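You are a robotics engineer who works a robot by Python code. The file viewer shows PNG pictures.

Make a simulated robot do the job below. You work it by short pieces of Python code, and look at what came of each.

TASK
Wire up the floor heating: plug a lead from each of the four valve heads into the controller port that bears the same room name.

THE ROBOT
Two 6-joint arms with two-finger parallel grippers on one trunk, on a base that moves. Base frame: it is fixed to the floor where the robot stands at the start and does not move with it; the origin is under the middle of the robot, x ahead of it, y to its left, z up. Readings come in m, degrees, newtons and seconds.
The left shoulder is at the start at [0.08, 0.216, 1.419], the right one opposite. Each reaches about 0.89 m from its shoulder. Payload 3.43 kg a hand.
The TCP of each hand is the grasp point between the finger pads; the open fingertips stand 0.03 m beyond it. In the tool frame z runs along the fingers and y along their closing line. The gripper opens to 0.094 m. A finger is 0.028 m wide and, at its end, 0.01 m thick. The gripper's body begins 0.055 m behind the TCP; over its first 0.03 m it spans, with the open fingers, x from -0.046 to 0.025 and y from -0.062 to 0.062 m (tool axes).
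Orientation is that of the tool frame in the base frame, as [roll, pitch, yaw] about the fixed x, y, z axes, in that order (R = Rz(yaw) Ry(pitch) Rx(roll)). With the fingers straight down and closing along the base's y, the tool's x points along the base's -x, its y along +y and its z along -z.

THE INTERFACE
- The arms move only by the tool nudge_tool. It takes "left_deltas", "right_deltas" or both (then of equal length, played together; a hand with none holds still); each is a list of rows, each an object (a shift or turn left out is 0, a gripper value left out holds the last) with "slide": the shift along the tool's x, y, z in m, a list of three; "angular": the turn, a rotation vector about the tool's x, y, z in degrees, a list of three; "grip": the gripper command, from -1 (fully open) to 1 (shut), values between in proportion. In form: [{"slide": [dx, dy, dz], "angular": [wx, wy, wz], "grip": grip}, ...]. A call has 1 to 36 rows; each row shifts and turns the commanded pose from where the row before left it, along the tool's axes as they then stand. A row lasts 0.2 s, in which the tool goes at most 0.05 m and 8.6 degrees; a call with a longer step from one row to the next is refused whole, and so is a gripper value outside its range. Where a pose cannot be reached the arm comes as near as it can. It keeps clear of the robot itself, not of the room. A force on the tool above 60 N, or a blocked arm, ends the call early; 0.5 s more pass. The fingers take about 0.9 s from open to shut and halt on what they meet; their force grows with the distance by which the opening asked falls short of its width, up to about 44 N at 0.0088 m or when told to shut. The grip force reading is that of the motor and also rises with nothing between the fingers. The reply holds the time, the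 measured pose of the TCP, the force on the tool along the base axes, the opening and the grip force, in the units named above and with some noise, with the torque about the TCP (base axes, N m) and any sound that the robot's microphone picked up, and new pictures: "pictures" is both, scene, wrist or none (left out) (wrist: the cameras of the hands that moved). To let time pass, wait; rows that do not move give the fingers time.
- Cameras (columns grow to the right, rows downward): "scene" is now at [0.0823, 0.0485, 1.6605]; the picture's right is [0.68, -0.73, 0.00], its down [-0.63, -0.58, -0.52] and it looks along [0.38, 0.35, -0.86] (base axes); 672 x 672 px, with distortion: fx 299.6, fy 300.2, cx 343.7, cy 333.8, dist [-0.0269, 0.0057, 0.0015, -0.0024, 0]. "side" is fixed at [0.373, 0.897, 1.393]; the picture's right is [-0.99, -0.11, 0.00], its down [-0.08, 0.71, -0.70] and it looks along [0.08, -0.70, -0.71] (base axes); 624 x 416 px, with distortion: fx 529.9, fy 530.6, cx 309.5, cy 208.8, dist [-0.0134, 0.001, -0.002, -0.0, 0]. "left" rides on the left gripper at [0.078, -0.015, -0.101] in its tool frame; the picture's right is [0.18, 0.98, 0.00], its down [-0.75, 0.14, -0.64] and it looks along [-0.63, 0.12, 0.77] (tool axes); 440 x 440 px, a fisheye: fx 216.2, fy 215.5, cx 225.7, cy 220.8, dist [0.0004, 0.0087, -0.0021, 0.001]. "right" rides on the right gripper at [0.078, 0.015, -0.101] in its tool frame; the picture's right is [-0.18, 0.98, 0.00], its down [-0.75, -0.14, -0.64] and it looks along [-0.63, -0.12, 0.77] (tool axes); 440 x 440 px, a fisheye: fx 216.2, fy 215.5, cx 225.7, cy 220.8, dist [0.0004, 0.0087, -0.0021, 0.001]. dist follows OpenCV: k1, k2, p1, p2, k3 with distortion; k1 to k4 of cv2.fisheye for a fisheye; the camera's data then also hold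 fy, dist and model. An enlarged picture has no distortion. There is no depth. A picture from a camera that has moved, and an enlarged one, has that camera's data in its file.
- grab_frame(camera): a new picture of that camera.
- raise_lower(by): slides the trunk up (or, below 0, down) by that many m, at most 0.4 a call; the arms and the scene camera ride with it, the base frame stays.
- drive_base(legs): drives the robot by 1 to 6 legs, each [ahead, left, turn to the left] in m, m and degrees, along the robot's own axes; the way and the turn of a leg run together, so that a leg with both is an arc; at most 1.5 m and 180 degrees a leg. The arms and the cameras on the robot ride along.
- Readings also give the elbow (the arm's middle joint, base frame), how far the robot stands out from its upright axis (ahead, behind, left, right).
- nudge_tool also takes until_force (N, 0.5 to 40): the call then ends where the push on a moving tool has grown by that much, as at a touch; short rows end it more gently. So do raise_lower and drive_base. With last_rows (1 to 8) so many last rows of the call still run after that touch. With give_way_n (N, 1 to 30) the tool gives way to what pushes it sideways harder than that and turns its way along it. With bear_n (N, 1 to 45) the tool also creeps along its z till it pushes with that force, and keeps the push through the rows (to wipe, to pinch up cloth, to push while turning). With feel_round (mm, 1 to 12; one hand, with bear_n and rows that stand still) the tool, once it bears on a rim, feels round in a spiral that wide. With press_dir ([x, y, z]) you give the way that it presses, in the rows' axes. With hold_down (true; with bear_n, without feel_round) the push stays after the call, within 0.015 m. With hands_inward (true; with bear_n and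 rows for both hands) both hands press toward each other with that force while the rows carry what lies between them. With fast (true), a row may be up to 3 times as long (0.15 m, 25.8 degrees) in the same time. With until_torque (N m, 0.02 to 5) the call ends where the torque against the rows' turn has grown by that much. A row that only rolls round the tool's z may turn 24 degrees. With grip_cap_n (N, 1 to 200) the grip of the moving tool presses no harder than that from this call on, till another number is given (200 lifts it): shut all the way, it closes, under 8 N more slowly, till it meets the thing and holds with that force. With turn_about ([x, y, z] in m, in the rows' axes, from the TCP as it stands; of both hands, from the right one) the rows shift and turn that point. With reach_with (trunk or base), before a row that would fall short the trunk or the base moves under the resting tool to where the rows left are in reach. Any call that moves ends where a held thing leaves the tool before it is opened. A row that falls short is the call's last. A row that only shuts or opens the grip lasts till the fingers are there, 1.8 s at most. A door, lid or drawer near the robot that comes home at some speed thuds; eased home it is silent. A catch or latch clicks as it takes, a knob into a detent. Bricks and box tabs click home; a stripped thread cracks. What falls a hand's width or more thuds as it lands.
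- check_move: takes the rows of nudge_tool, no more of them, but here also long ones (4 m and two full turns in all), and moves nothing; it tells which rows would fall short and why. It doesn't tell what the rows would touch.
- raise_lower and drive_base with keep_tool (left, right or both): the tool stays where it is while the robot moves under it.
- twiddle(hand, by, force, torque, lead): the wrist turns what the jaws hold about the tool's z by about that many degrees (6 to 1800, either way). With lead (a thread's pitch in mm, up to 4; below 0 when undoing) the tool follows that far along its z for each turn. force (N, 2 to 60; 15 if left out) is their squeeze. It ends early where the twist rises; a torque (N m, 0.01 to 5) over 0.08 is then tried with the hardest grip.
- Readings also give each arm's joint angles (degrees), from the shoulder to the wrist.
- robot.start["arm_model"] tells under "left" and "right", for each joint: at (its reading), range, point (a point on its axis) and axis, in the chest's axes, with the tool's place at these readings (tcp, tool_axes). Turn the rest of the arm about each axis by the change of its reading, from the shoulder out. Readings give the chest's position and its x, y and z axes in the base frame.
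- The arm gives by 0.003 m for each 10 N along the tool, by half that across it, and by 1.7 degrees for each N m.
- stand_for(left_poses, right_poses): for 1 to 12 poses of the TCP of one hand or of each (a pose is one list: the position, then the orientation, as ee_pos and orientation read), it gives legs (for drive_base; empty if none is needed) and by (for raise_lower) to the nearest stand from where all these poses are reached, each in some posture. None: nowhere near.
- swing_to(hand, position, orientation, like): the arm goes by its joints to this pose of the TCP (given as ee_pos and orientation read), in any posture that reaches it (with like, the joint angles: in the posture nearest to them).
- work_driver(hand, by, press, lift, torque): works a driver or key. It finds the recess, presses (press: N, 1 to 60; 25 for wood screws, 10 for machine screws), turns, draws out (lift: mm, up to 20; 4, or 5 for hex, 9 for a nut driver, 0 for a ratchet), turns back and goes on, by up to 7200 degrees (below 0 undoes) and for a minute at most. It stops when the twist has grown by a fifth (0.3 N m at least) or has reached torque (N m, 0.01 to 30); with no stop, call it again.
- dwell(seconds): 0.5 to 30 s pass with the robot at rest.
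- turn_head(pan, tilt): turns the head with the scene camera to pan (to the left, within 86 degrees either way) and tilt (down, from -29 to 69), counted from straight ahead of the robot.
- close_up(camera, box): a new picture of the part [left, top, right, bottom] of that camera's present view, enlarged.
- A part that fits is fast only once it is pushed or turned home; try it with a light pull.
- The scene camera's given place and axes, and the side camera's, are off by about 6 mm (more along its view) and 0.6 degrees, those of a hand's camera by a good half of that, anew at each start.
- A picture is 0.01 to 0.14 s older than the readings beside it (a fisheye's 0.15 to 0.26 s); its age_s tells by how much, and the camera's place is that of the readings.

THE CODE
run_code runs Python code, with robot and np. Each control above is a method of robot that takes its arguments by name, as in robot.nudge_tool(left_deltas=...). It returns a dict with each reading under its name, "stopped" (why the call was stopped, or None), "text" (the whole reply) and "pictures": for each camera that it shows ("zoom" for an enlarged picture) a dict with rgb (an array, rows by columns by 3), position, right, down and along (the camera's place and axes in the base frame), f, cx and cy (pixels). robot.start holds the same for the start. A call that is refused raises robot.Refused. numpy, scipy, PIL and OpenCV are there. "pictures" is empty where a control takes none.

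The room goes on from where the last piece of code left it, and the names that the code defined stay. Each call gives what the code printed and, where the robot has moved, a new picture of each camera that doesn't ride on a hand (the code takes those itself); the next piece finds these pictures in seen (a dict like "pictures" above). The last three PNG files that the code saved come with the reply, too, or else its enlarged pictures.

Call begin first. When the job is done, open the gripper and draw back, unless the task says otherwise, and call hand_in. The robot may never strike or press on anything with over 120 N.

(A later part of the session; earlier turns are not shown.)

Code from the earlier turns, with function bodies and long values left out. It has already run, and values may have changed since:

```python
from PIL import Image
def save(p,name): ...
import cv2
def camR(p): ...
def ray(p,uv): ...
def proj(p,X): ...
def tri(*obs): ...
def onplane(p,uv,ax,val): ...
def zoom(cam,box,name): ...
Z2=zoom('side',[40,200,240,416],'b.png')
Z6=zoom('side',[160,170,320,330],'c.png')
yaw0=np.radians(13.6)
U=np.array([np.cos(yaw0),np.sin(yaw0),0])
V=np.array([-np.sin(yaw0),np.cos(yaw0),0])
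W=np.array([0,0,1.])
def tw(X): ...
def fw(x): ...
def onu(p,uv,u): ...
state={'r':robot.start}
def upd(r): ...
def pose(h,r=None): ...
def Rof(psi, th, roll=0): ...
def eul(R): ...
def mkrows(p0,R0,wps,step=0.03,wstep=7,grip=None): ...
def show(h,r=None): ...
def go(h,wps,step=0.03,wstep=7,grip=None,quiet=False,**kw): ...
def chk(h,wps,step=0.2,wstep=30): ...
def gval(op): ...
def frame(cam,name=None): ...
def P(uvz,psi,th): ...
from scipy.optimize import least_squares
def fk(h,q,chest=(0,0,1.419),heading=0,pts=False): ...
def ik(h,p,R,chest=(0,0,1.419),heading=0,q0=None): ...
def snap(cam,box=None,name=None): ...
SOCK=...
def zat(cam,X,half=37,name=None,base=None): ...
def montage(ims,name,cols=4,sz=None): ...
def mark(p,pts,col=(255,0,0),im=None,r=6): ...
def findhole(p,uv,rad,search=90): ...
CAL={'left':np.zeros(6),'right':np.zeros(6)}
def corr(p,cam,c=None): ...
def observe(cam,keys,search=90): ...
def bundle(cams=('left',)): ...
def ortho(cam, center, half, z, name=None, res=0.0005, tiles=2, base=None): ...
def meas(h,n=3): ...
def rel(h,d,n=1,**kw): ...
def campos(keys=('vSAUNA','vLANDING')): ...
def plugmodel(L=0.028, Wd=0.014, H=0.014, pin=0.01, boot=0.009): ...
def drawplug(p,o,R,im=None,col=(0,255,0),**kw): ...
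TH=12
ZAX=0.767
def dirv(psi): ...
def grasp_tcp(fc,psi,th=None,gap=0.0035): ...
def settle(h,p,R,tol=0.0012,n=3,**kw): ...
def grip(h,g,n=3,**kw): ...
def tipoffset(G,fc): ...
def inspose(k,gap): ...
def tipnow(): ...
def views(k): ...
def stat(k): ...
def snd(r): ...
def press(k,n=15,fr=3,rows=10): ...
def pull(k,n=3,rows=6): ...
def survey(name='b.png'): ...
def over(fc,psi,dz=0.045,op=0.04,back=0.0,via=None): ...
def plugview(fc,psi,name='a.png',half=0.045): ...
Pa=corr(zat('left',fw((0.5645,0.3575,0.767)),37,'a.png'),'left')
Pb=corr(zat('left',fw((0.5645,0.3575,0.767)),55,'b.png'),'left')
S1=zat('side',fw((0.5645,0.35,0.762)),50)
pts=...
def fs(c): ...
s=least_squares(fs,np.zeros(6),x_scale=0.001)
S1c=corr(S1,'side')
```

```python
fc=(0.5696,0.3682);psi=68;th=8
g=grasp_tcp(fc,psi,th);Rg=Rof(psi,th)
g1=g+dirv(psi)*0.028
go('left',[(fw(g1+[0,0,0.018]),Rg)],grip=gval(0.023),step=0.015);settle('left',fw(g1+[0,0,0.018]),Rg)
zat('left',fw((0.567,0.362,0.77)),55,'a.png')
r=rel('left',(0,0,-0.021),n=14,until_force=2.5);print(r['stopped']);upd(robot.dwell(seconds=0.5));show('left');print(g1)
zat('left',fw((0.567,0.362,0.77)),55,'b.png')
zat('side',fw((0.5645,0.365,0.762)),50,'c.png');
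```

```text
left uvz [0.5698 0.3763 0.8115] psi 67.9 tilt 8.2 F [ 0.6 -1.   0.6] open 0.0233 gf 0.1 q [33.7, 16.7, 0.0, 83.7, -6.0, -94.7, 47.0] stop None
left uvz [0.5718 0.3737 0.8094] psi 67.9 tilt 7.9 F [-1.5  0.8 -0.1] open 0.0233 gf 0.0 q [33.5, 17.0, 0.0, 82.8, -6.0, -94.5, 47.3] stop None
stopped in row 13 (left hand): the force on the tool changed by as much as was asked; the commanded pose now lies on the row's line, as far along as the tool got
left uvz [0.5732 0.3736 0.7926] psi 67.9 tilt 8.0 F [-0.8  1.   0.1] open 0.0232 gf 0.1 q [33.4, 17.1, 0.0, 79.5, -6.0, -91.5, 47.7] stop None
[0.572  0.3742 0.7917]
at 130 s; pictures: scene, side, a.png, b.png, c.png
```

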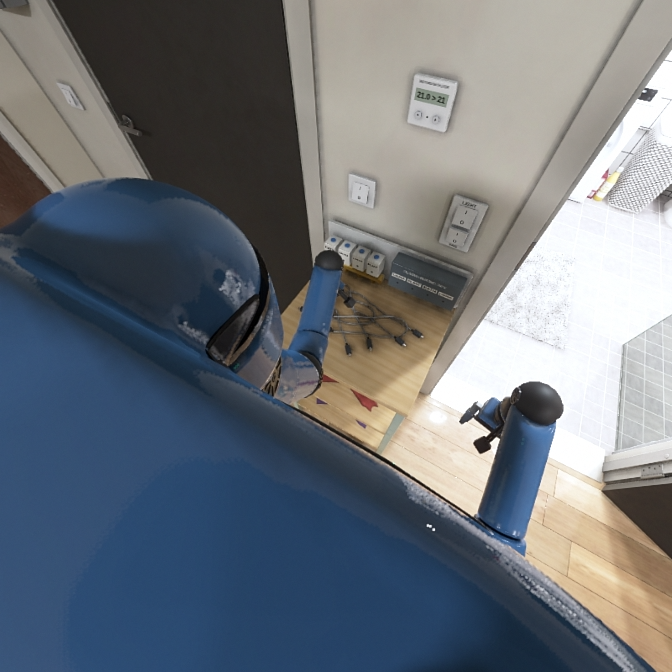

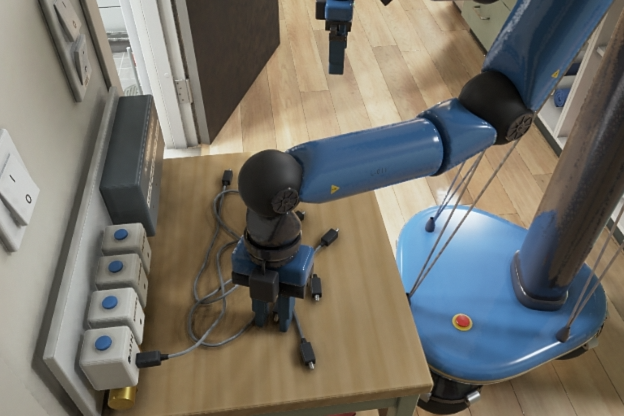

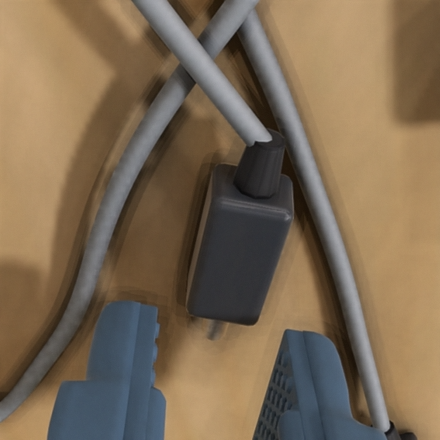

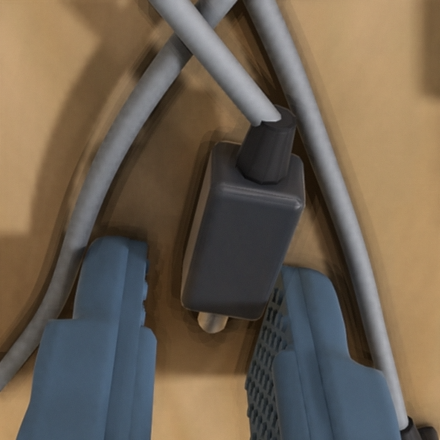

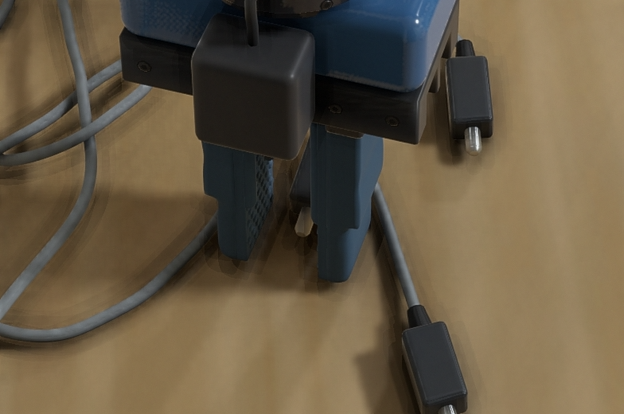

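```python
lat=dirv(psi+90)
r=rel('left',lat*0.002+[0,0,0.0004],n=1)
r=rel('left',-dirv(psi)*0.028,n=12,until_force=4);print(r['stopped']);upd(robot.dwell(seconds=0.5));show('left');print(g)
zat('left',fw((0.563,0.352,0.77)),55,'a.png')
zat('side',fw((0.5645,0.365,0.762)),50,'b.png');
```

```text
None
left uvz [0.5624 0.3505 0.7908] psi 67.9 tilt 7.9 F [-0.7  0.6  0.2] open 0.0232 gf 0.1 q [30.9, 14.0, 0.0, 84.0, -6.3, -93.0, 50.0] stop None
[0.5615 0.3482 0.7917]
at 134 s; pictures: scene, side, a.png, b.png
```

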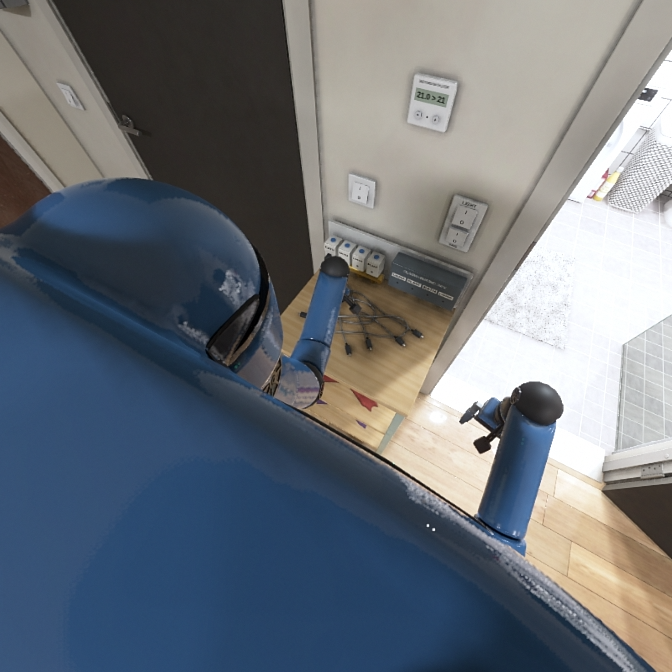

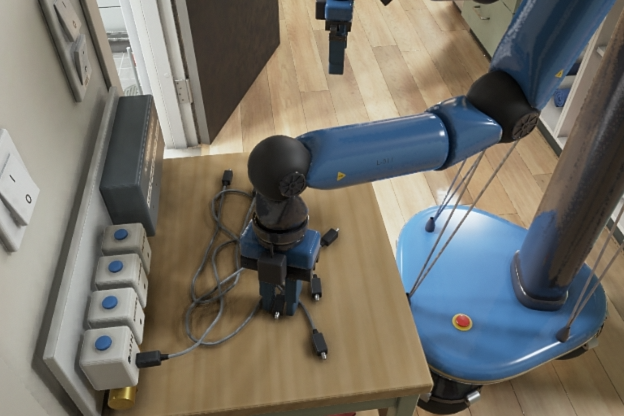

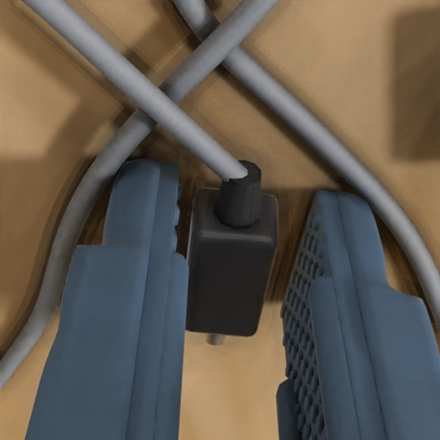

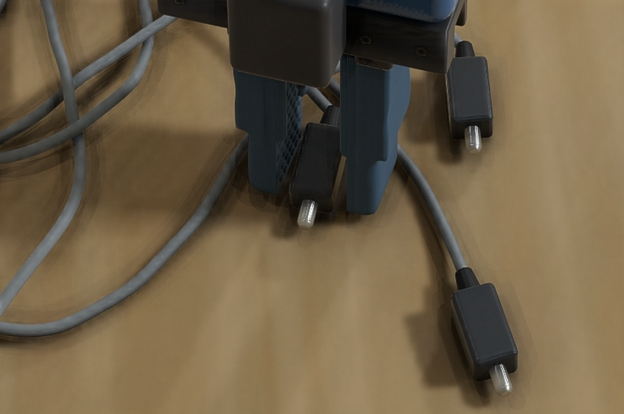

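```python
r=rel('left',-dirv(psi)*0.002,n=2)
grip('left',1)
upd(robot.dwell(seconds=0.5));G0=pose('left')
TIP,AX=tipoffset(G0,fc);print(TIP,AX)
rel('left',(0,0,0.05),n=6);upd(robot.dwell(seconds=0.5));show('left')
go('left',[(fw((0.61,0.348,0.855)),Rof(30,TH)),(fw((0.655,0.347,0.856)),Rof(0,TH))],step=0.015,wstep=5)
def inhand():
    upd(robot.dwell(seconds=0.5));p,R=pose('left')
    H=corr(zat('left',p+R@np.array([-0.008,0,0.028]),40),'left')
    S=corr(zat('side',p+R@np.array([-0.005,0,0.028]),36,base=corr(frame('side'),'side')),'side')
    o=p+R@(TIP-AX*0.010);x=R@AX;y=R[:,1];Rp=np.stack([x,y,np.cross(x,y)],1)
    save(H,'a.png');Image.fromarray(cv2.resize(S['rgb'],None,fx=2,fy=2,interpolation=cv2.INTER_CUBIC)).save('b.png')
    montage([drawplug(H,o,Rp,L=0.027),drawplug(S,o,Rp,L=0.027)],'c.png',2)
    return H,S
H,S=inhand()
```

```text
left uvz [0.5604 0.348  0.7913] psi 68.4 tilt 8.0 F [1.  0.2 1.1] open 0.0137 gf 44.4 q [30.7, 13.7, 0.0, 84.4, -6.3, -93.2, 50.6] stop None
front face ahead of TCP 0.02217822657029442 below 0.02429999999999999
[-0.0285 -0.0001  0.0285] [-0.9903 -0.0007  0.1392]
left uvz [0.5607 0.3467 0.843 ] psi 68.4 tilt 8.0 F [-0.   0.4  0.4] open 0.0137 gf 44.3 q [30.5, 14.5, 0.0, 92.5, -6.5, -102.0, 49.8] stop None
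left uvz [0.6541 0.347  0.8545] psi -0.1 tilt 12.0 F [ 1.  -0.1  0. ] open 0.0137 gf 44.1 q [31.7, 25.7, 0.0, 77.3, 4.0, -91.6, -17.8] stop None
at 142 s; pictures: scene, side, a.png, b.png, c.png
```

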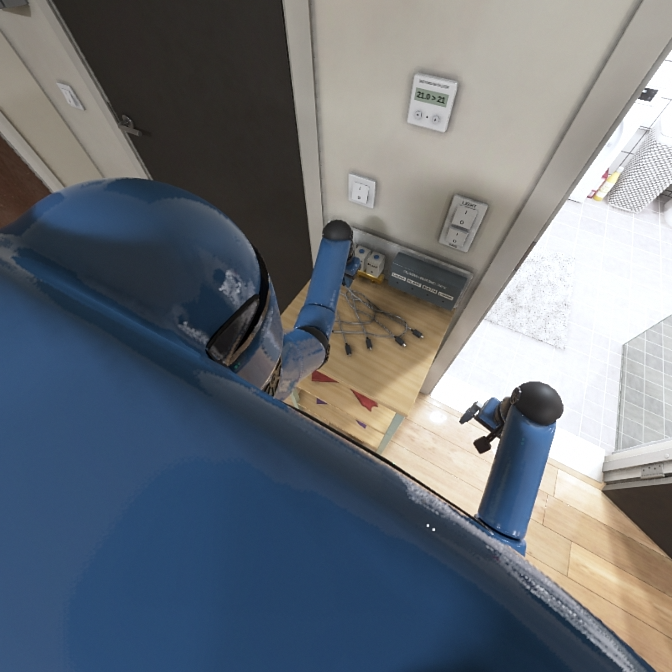

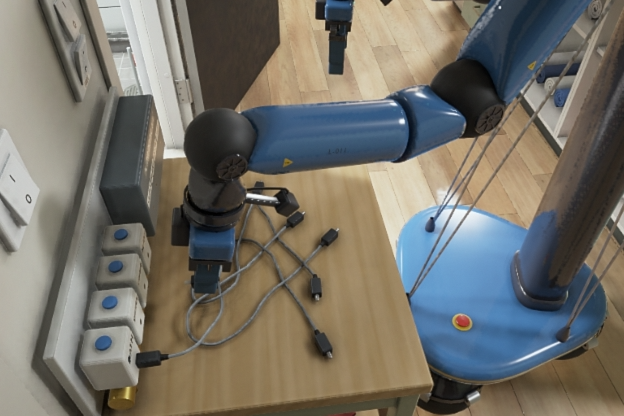

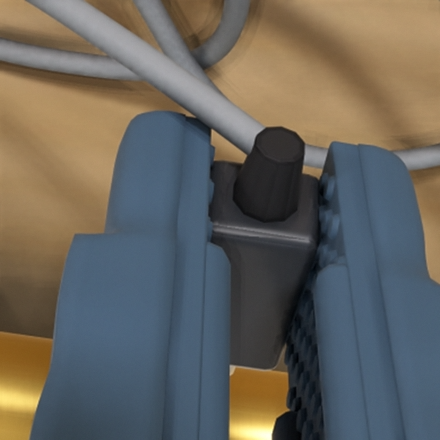

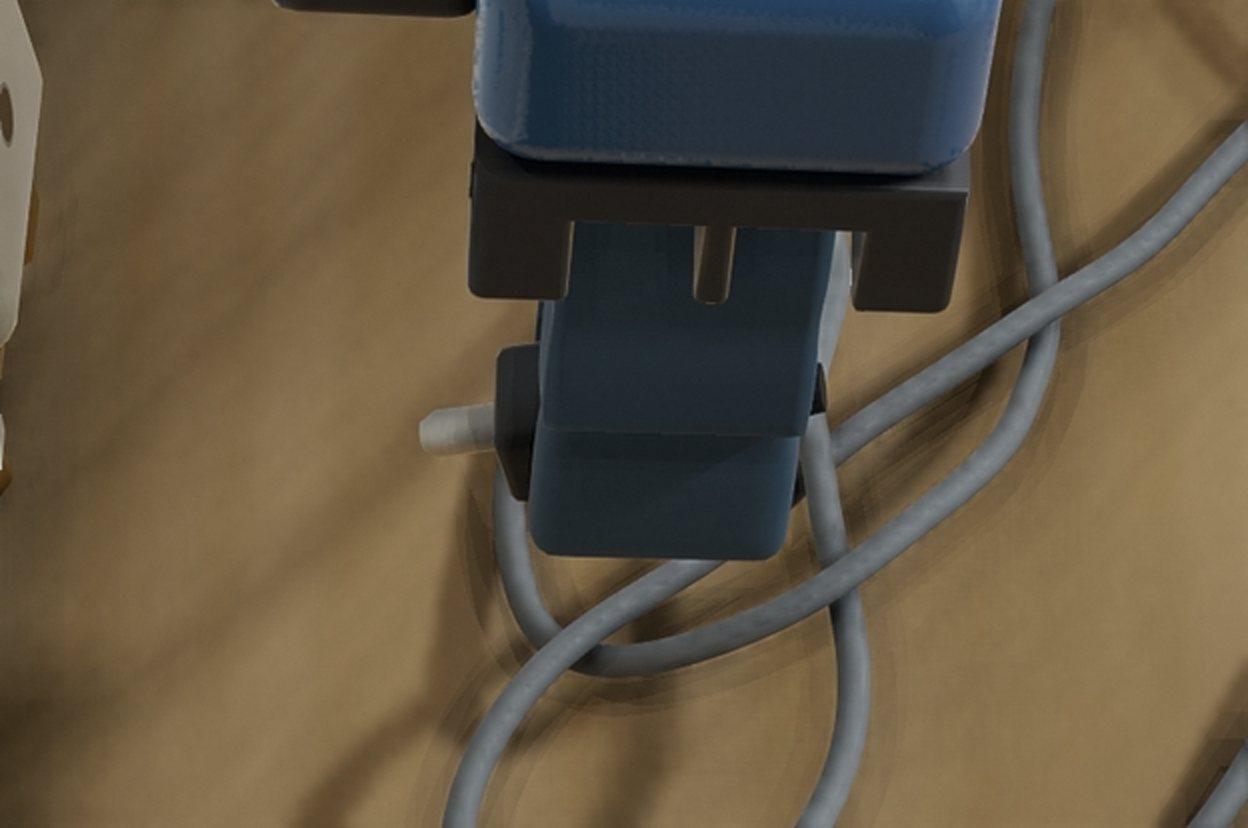

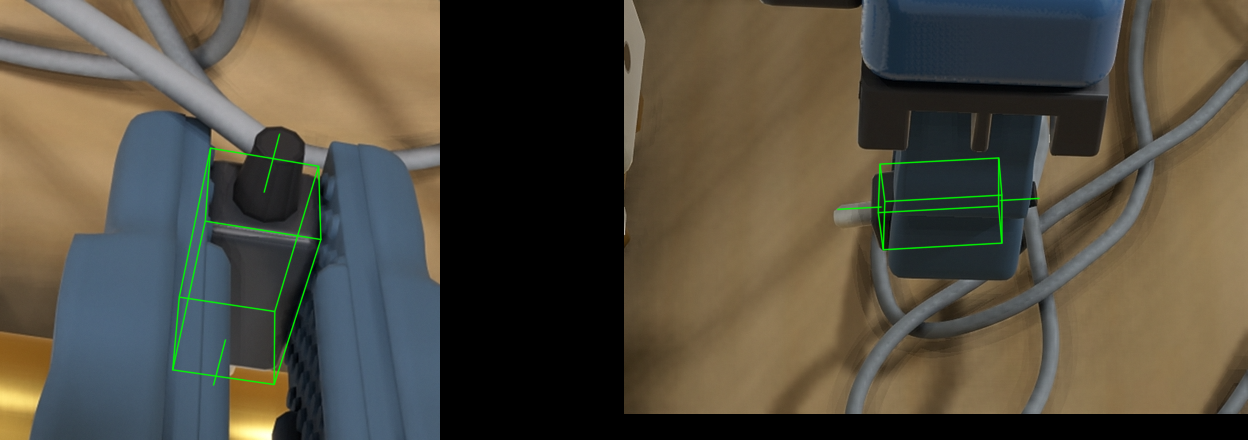

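```python
p,R=pose('left')
def ontool(P,uv,y=0.0,pr=None):
    p,R=pr or pose('left');o,d=ray(P,uv);o=R.T@(o-p);d=R.T@d
    return o+d*(y-o[1])/d[1]
print('tip',ontool(S,(419/2,433/2)),'pinbase',ontool(S,(495/2,427/2)),'boot',ontool(S,(826/2,388/2)))
print('finger corners',ontool(S,(535/2,556/2),0.014),ontool(S,(788/2,560/2),0.014))
print('hand cam finger corners',ontool(H,(211,117),-0.0068),ontool(H,(331,142),0.0068))
for n,uv in [('boot',(280,146)),('rear top',(262,235)),('front top',(255,367))]:
    o,d=ray(H,uv);o=R.T@(o-p);d=R.T@d;print(n,o,[ (o+d*(z-o[2])/d[2]) for z in (0.015,0.020)])
```

```text
tip [-0.0291  0.      0.0313] pinbase [-0.0206  0.      0.0297] boot [0.0164 0.     0.0205]
finger corners [-0.0154  0.014   0.0353] [0.0133 0.014  0.0349]
hand cam finger corners [ 0.0063 -0.0068  0.0438] [0.0152 0.0068 0.0257]
boot [ 0.0804 -0.0167 -0.0971] [array([ 0.0193, -0.0007,  0.015 ]), array([0.0166, 0.    , 0.02  ])]
rear top [ 0.0804 -0.0167 -0.0971] [array([ 0.0074, -0.0003,  0.015 ]), array([0.0041, 0.0004, 0.02  ])]
front top [ 0.0804 -0.0167 -0.0971] [array([-0.0127,  0.0029,  0.015 ]), array([-0.0169,  0.0037,  0.02  ])]
at 142 s; pictures: none, as the robot has not moved
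```

```python
TIP=np.array([-0.028,0,0.0295]);a=np.radians(13.4);AX=np.array([-np.cos(a),0,np.sin(a)])
def sideview(k,name='b.png'):
    X=fw(SOCK[k]);S=corr(zat('side',X-U*0.008,36,base=corr(frame('side'),'side')),'side')
    im=cv2.resize(S['rgb'][57:357,162:462],None,fx=3,fy=3,interpolation=cv2.INTER_CUBIC)
    T=lambda uv:(np.array(uv)-[162,57]+0.5)*3-0.5
    im=mark(S,T(proj(S,X)),(255,0,0),im,5);im=mark(S,T(proj(S,tipnow())),(0,255,0),im,5)
    Image.fromarray(im).save(name)
    print('hole px',T(proj(S,X)).round(),'tip px',T(proj(S,tipnow())).round(),'px/mm u,v,z',[((proj(S,X+d*0.001)-proj(S,X))*3).round(1) for d in (U,V,W)])
    return S
def approach(k,gap=0.008):
    p1,R1=inspose(k,gap)
    go('left',[(p1-U*0.015,R1),(p1,R1)],step=0.01,wstep=4);settle('left',p1,R1);stat(k)
approach('vLANDING');S=sideview('vLANDING')
```

```text
left uvz [0.6986 0.3474 0.8525] psi -0.2 tilt 13.4 F [-0.1  0.4 -0.2] open 0.0137 gf 44.0 q [30.3, 32.5, 0.0, 65.5, 3.9, -85.2, -16.7] stop None
left uvz [0.6982 0.3474 0.8525] psi -0.1 tilt 13.4 F [-0.7  0.3 -0.6] open 0.0137 gf 44.0 q [30.3, 32.4, 0.0, 65.6, 3.9, -85.3, -16.7] stop None
tip-sock mm [-8.2398  0.1539 -0.381 ] F [ 0.   0.  -0.4] T [-0.02  0.01  0.01] open 0.0137
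hole px [358. 475.] tip px [468. 468.] px/mm u,v,z [array([-13.3,   1.3]), array([-1.2, 10.5]), array([-2.8, -7.9])]
at 145 s; pictures: scene, side, b.png
```

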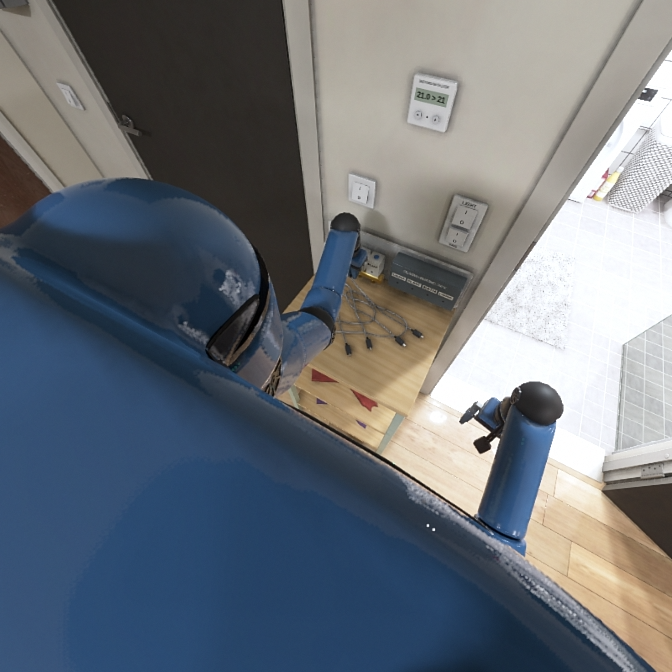

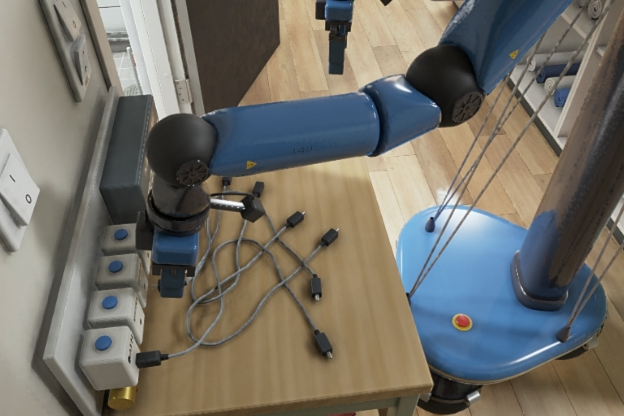

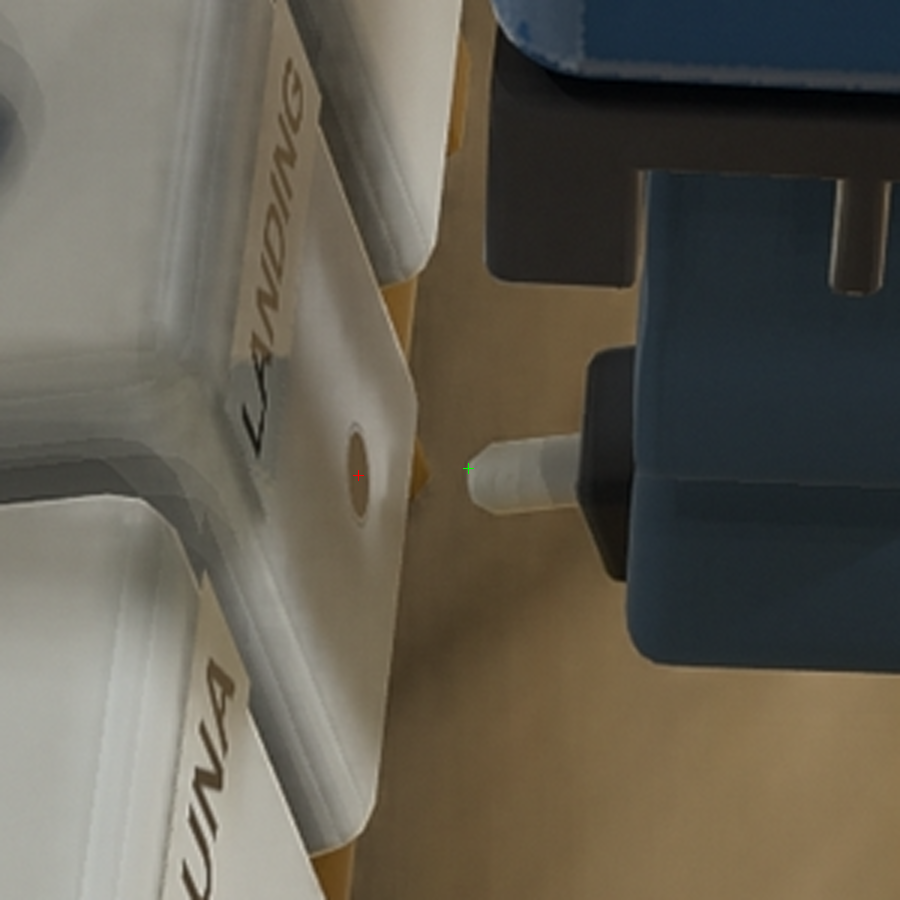

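```python
rel('left',(0,0,0.0017))
r=rel('left',(0.019,0,0),n=19,until_force=5);snd(r);stat('vLANDING');show('left')
S=sideview('vLANDING')
```

```text
> stopped in row 14 (left hand): the force on the tool changed by as much as was asked; the commanded pose now lies on the row's line, as far along as the tool got
tip-sock mm [2.3193 1.6448 2.4001] F [-1.9  2.3 -1.6] T [0.05 0.08 0.07] open 0.0137
left uvz [0.7087 0.3488 0.8554] psi -0.1 tilt 13.2 F [-1.9  2.3 -1.6] open 0.0137 gf 43.8 q [30.0, 34.5, 0.0, 62.6, 3.8, -84.5, -16.6] stop None
hole px [358. 475.] tip px [318. 476.] px/mm u,v,z [array([-13.3,   1.3]), array([-1.2, 10.5]), array([-2.8, -7.9])]
at 149 s; pictures: scene, side, b.png
```

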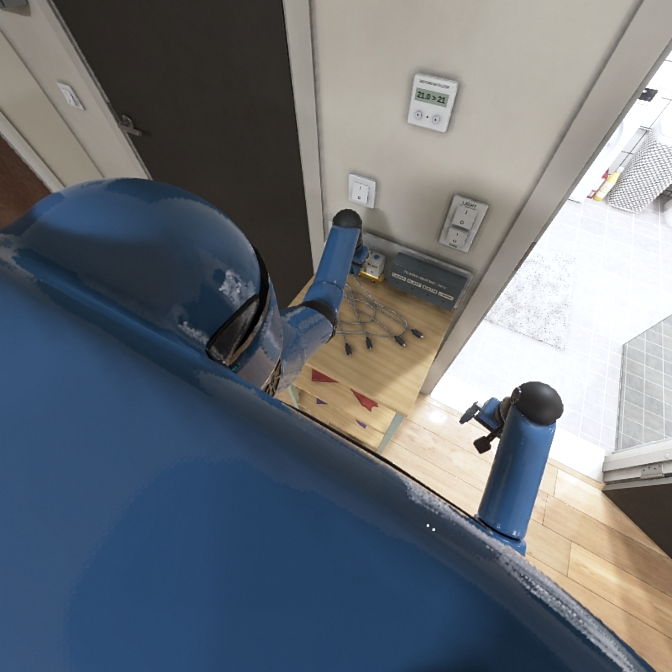

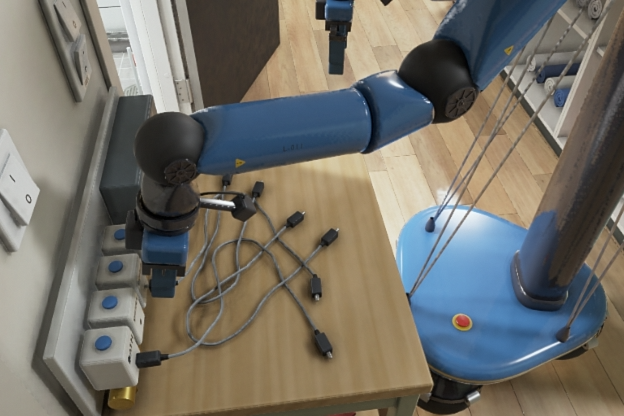

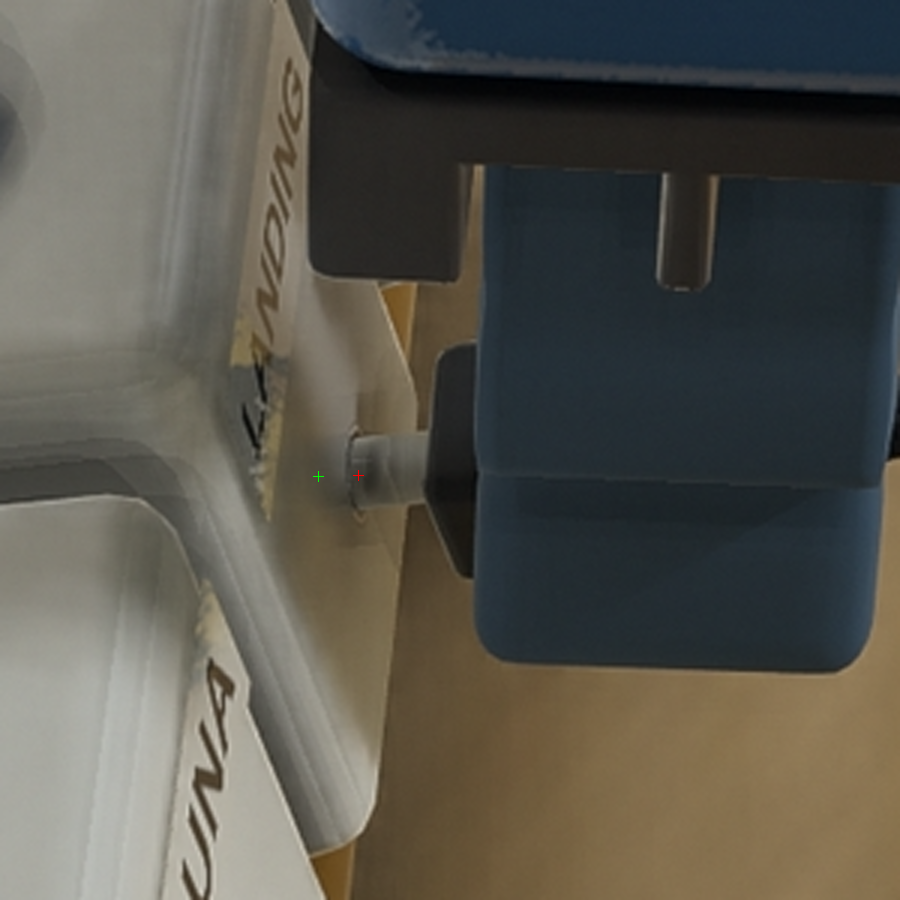

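```python
press('vLANDING',n=14,fr=2);show('left')
S=sideview('vLANDING')
```

```text
> the left tool went since the first touch: [0.0065, 0.0021, 0.0012]
  > heard: snap
  > stopped in row 10 (left hand): it sank and bears again, or is held from two sides; the commanded pose is now the measured one
F [-3.9  2.5  1.5] t 153.1
tip-sock mm [8.925  0.3038 1.8672] F [-4.4  1.6  3.9] T [0.04 0.04 0.06] open 0.0137
left uvz [0.7164 0.3481 0.8565] psi -0.8 tilt 10.4 F [-4.4  1.6  3.9] open 0.0137 gf 44.3 q [29.8, 38.5, 0.0, 56.1, 3.5, -84.8, -17.0] stop None
hole px [358. 475.] tip px [233. 475.] px/mm u,v,z [array([-13.3,   1.3]), array([-1.2, 10.5]), array([-2.8, -7.9])]
at 154 s; pictures: scene, side, b.png
```

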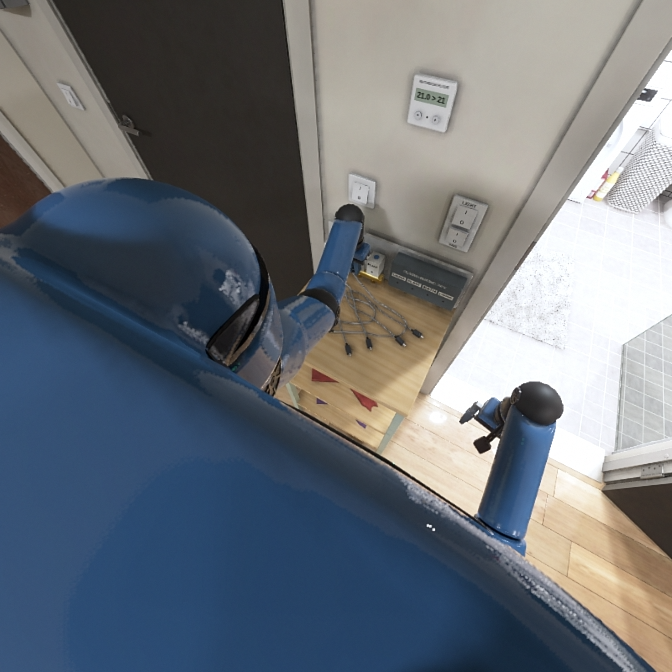

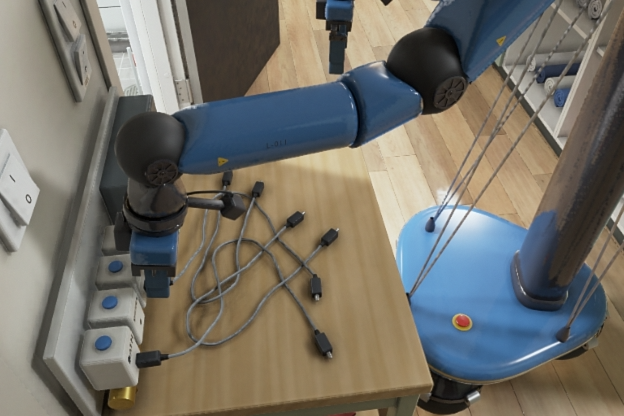

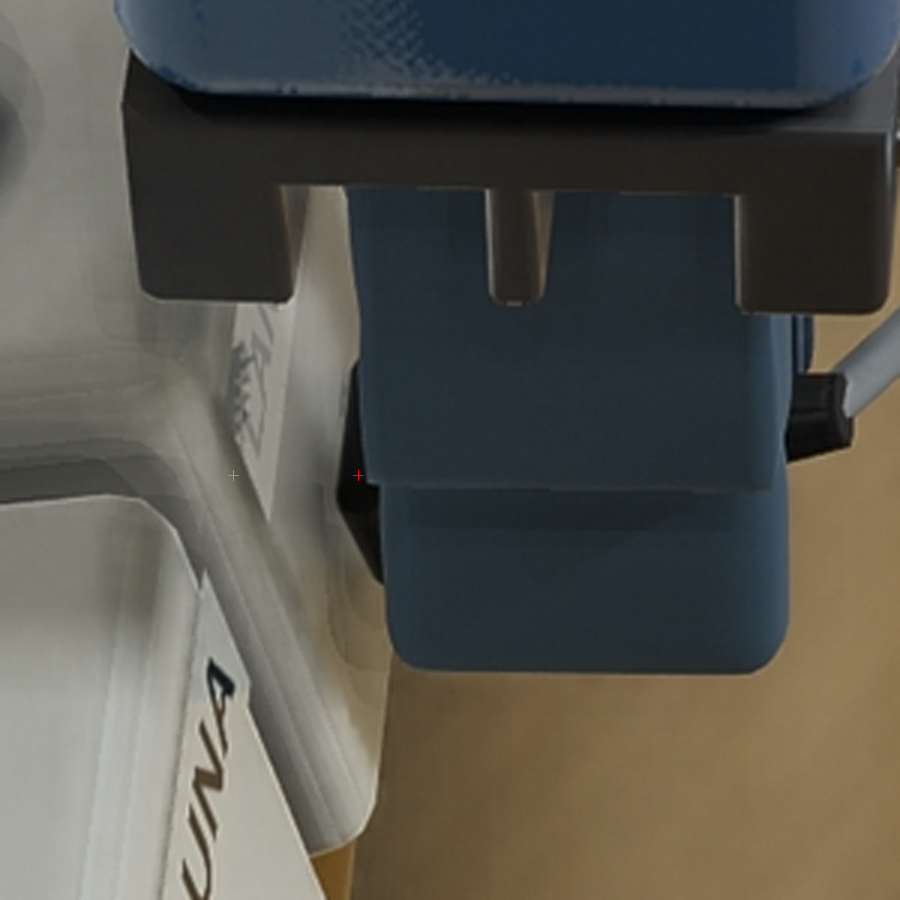

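```python
def lightpull(k):
    f0=tw(state['r']['left_ft_force'])[0]
    r=rel('left',(-0.004,0,0),n=16,until_force=float(np.clip(3.0-f0,2,15)));snd(r);stat(k)
def release():
    grip('left',gval(0.032))
    p,R=pose('left');go('left',[(p+fw((-0.008,0,0.045)),R)],step=0.012)
lightpull('vLANDING')
release()
O=survey()
S=sideview('vLANDING','a.png')
```

```text
tip-sock mm [8.8813 0.3135 1.9126] F [4.9 0.4 2.6] T [ 0.04 -0.18 -0.02] open 0.0137
left uvz [0.7162 0.348  0.8562] psi -0.9 tilt 11.1 F [ 0.4  0.1 -0.3] open 0.0317 gf 0.1 q [29.9, 37.7, 0.0, 57.5, 3.7, -84.7, -17.2] stop None
left uvz [0.7056 0.349  0.8985] psi -0.9 tilt 10.3 F [0.8 0.  0.3] open 0.0317 gf 0.1 q [30.1, 36.7, 0.0, 66.8, 3.4, -93.7, -16.9] stop None
left uvz [0.5983 0.2521 0.9203] psi 0.1 tilt 11.9 F [-0.6  0.4 -0.6] open 0.0941 gf 0.0 q [21.8, 16.6, 0.0, 103.8, 1.7, -108.5, -7.3] stop None
hole px [358. 475.] tip px [ 1676. -1127.] px/mm u,v,z [array([-13.3,   1.3]), array([-1.2, 10.5]), array([-2.8, -7.9])]
at 163 s; pictures: scene, side, b.png, a.png
```

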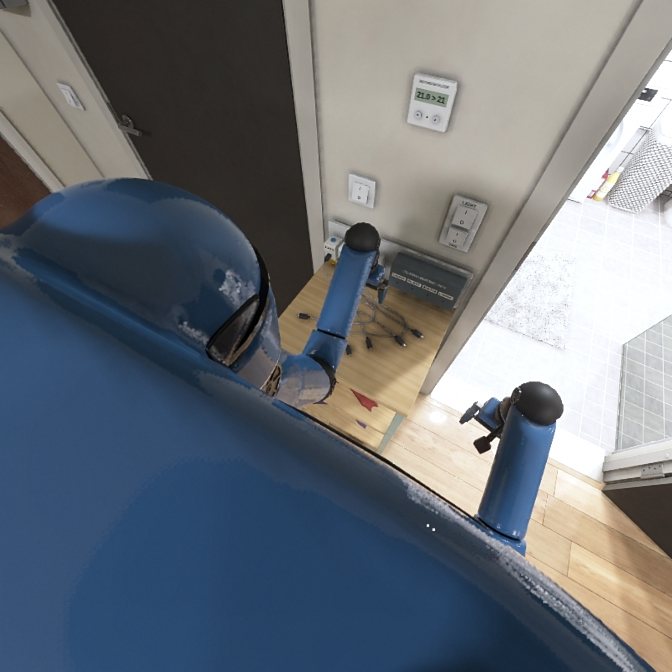

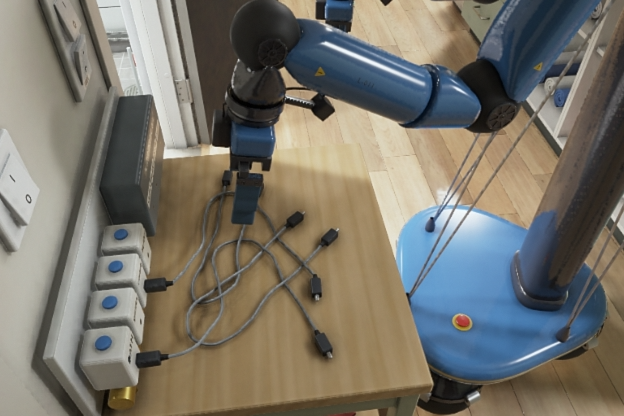

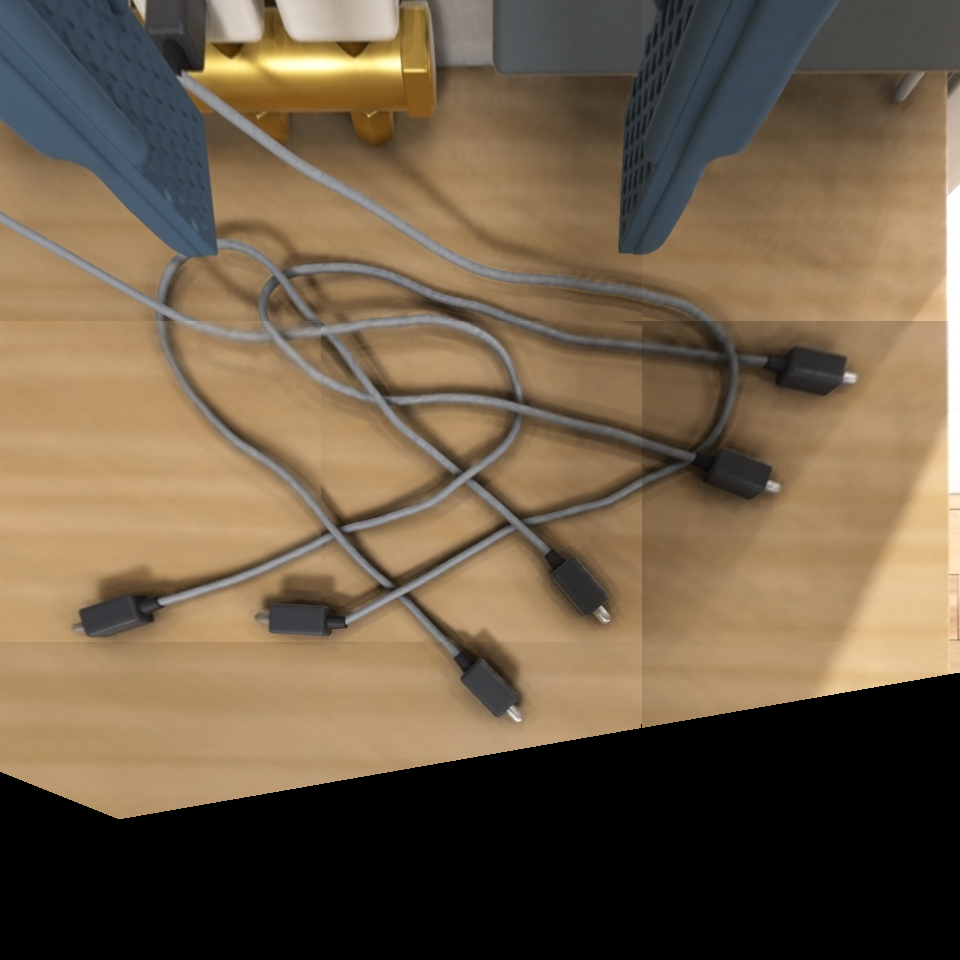

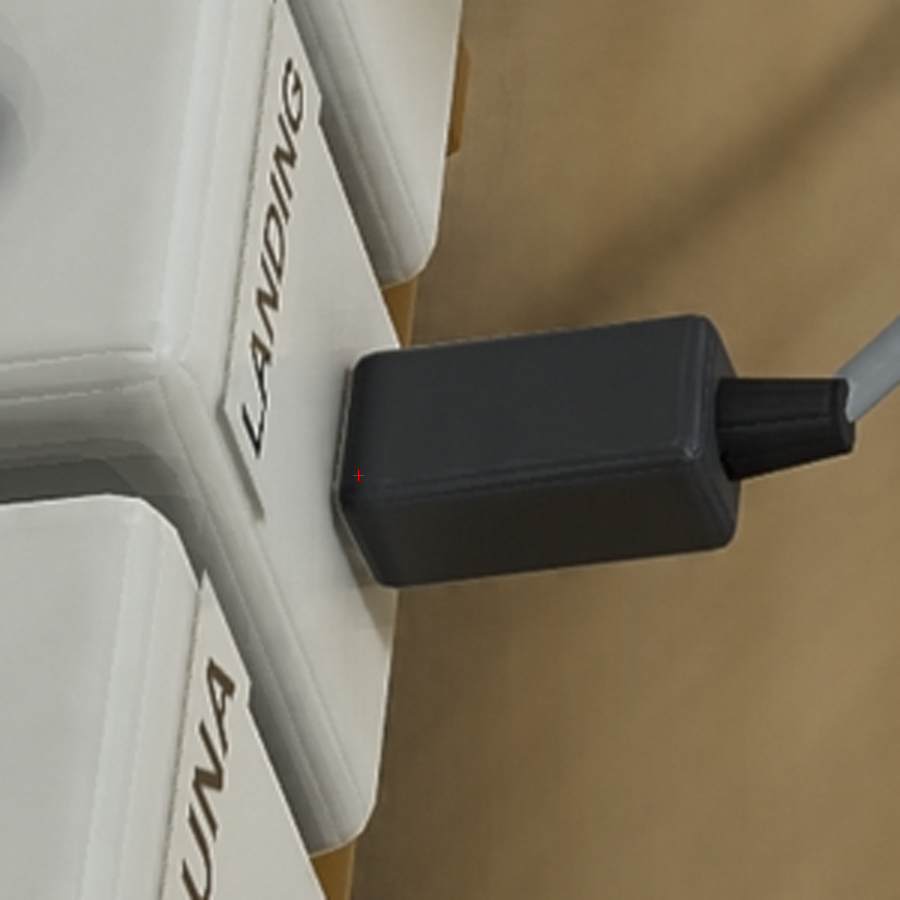

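```python
def reach(uvz,psi,th,dz=0):
    r=state['r'];return ik('left',fw(uvz),Rof(psi,th),np.array(r['chest position'])+[0,0,dz])
def fromortho(tip,boot):
    f=lambda p:np.array([0.82-p[1]*0.0005,0.48-p[0]*0.0005])
    t,b=f(tip),f(boot);d=t-b;psi=np.degrees(np.arctan2(d[1],d[0]));print('len',np.linalg.norm(d))
    return t-0.010*d/np.linalg.norm(d),psi
fc,psi=fromortho((607,621),(550,552));print(fc,psi)
g=grasp_tcp(fc,psi)
for dz in (0.04,0.07):
    print(dz,reach(g,psi,12,dz),reach(g+[0,0,0.09],psi,12,dz),reach((0.72,0.2,0.857),0,12,dz))
```

```text
len 0.04474930167052885
[0.5172 0.1829] -140.44033203100554
0.04 (array([  18.,   14.,   77.,    7., -100., -144.]), 0.0) (array([  18.,   14.,   92.,    8., -115., -142.]), 4.1) (array([ 15.,  33.,  58.,   0., -79.,  -1.]), 0.0)
0.07 (array([  18.,   15.,   70.,    7.,  -94., -145.]), 0.0) (array([  18.,   14.,   88.,    7., -111., -143.]), 0.0) (array([ 15.,  34.,  51.,   0., -73.,  -1.]), 0.0)
at 163 s; pictures: none, as the robot has not moved
```

```python
go('left',[(fw((0.58,0.22,0.865)),Rof(0,12))])
r=upd(robot.raise_lower(by=0.06));show('left')
go('left',[(fw((0.58,0.22,0.885)),Rof(0,12))])
over(fc,psi)
Pb=corr(zat('left',fw((*(fc-dirv(psi)[:2]*0.014),0.767)),50,'b.png'),'left')
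f=plugview(fc,psi,'c.png')
```

```text
left uvz [0.5841 0.218  0.8657] psi 0.1 tilt 11.9 F [-0.7 -0.2 -0.4] open 0.0941 gf 0.0 q [17.2, 11.0, 0.0, 101.1, 0.7, -100.2, -3.2] stop None
left uvz [0.5832 0.2167 0.9241] psi 0.1 tilt 11.9 F [-0.6 -1.   0.7] open 0.0941 gf 0.1 q [17.2, 10.9, 0.0, 101.1, 0.8, -100.1, -3.3] stop None
left uvz [0.5811 0.2218 0.8851] psi 0.0 tilt 12.3 F [ 0.6 -0.4  0.6] open 0.0941 gf 0.0 q [17.7, 9.2, 0.0, 96.1, 0.6, -93.1, -4.0] stop None
left uvz [0.5332 0.1963 0.8376] psi -140.4 tilt 12.3 F [0.4 0.2 0.2] open 0.0399 gf 0.1 q [17.9, 13.4, 0.0, 81.9, 7.2, -105.4, -143.5] stop None
at 172 s; pictures: scene, side, b.png, c.png
```

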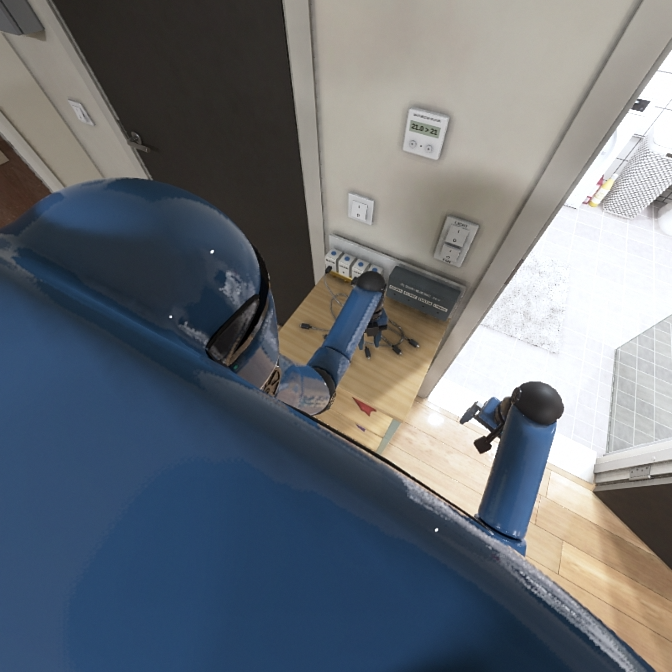

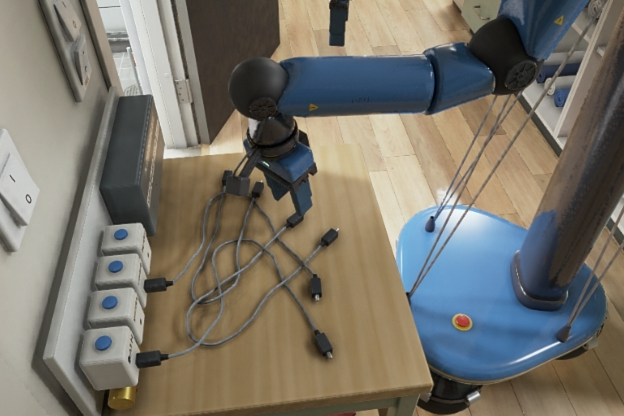

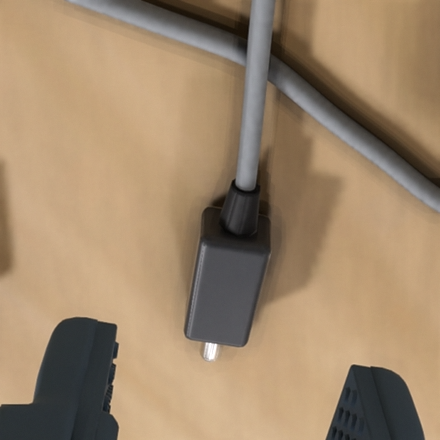

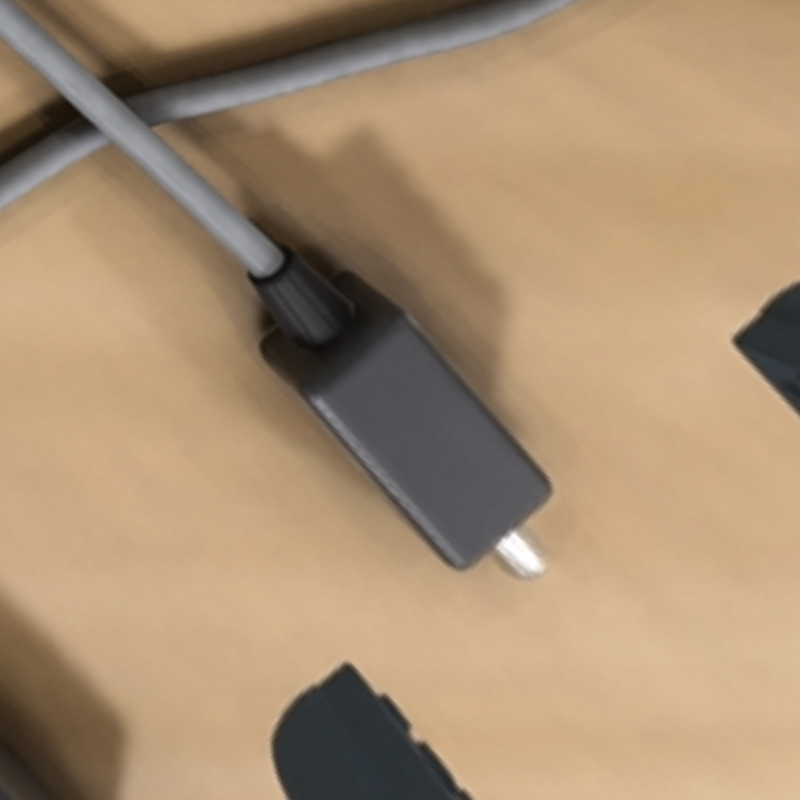

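```python
def fromview(f,tip,boot):
    t,b=f(*tip),f(*boot);d=t-b;psi=np.degrees(np.arctan2(d[1],d[0]));L=np.linalg.norm(d);fc=t-0.0105*d/L
    print('len',L,'fc',fc,'psi',psi);return fc,psi
def descend(fc,psi,th=None,op=0.03,gap=0.004):
    th=TH if th is None else th
    g=grasp_tcp(fc,psi,th,gap);Rg=Rof(psi,th)
    go('left',[(fw(g+[0,0,0.019]),Rg)],grip=gval(op),step=0.012,quiet=True);settle('left',fw(g+[0,0,0.019]),Rg)
    r=rel('left',(0,0,-0.022),n=15,until_force=2.5);print(r['stopped']);upd(robot.dwell(seconds=0.5));show('left');print('aim',g)
    return zat('left',fw((*(np.array(fc)-dirv(psi)[:2]*0.014),0.77)),55,'a.png')
def take(fc,lift=0.05):
    global TIP,AX,G0
    rel('left',(0,0,0.0004));grip('left',1)
    upd(robot.dwell(seconds=0.5));G0=pose('left');TIP,AX=tipoffset(G0,fc);print(TIP,AX)
    r=rel('left',(0,0,lift),n=6);snd(r);upd(robot.dwell(seconds=0.5));show('left')
    p,R=pose('left');zat('left',p+R@np.array([-0.008,0,0.028]),40,'b.png')
fc,psi=fromview(f,(538,577),(266,262))
descend(fc,psi);take(fc)
```

```text
len 0.046820683530358675 fc [0.516  0.1831] psi -139.18965209630232
left uvz [0.5331 0.1981 0.8097] psi -139.1 tilt 12.2 F [-0.3 -0.  -0.7] open 0.0299 gf 0.0 q [18.1, 13.8, 0.0, 76.5, 7.1, -100.0, -142.9] stop None
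stopped in row 14 (left hand): the force on the tool changed by as much as was asked; the commanded pose now lies on the row's line, as far along as the tool got
left uvz [0.5352 0.1986 0.7917] psi -139.1 tilt 12.2 F [-1.2 -1.4  0.5] open 0.0299 gf 0.0 q [18.2, 14.4, 0.0, 72.2, 7.0, -96.5, -143.5] stop None
aim [0.5342 0.1988 0.7923]
left uvz [0.534  0.1994 0.7919] psi -139.1 tilt 12.1 F [-0.9 -0.3 -0.4] open 0.0139 gf 43.6 q [18.4, 14.1, 0.0, 72.7, 7.4, -96.4, -143.7] stop None
front face ahead of TCP 0.024231628589923226 below 0.024900000000000033
[-0.0283 -0.0002  0.0315] [-0.9778 -0.0011  0.2096]
left uvz [0.5355 0.1974 0.8415] psi -139.1 tilt 12.2 F [-0.2  0.7 -0.6] open 0.0139 gf 44.1 q [18.3, 13.6, 0.0, 82.5, 7.7, -105.6, -142.3] stop None
at 185 s; pictures: scene, side, a.png, b.png
```

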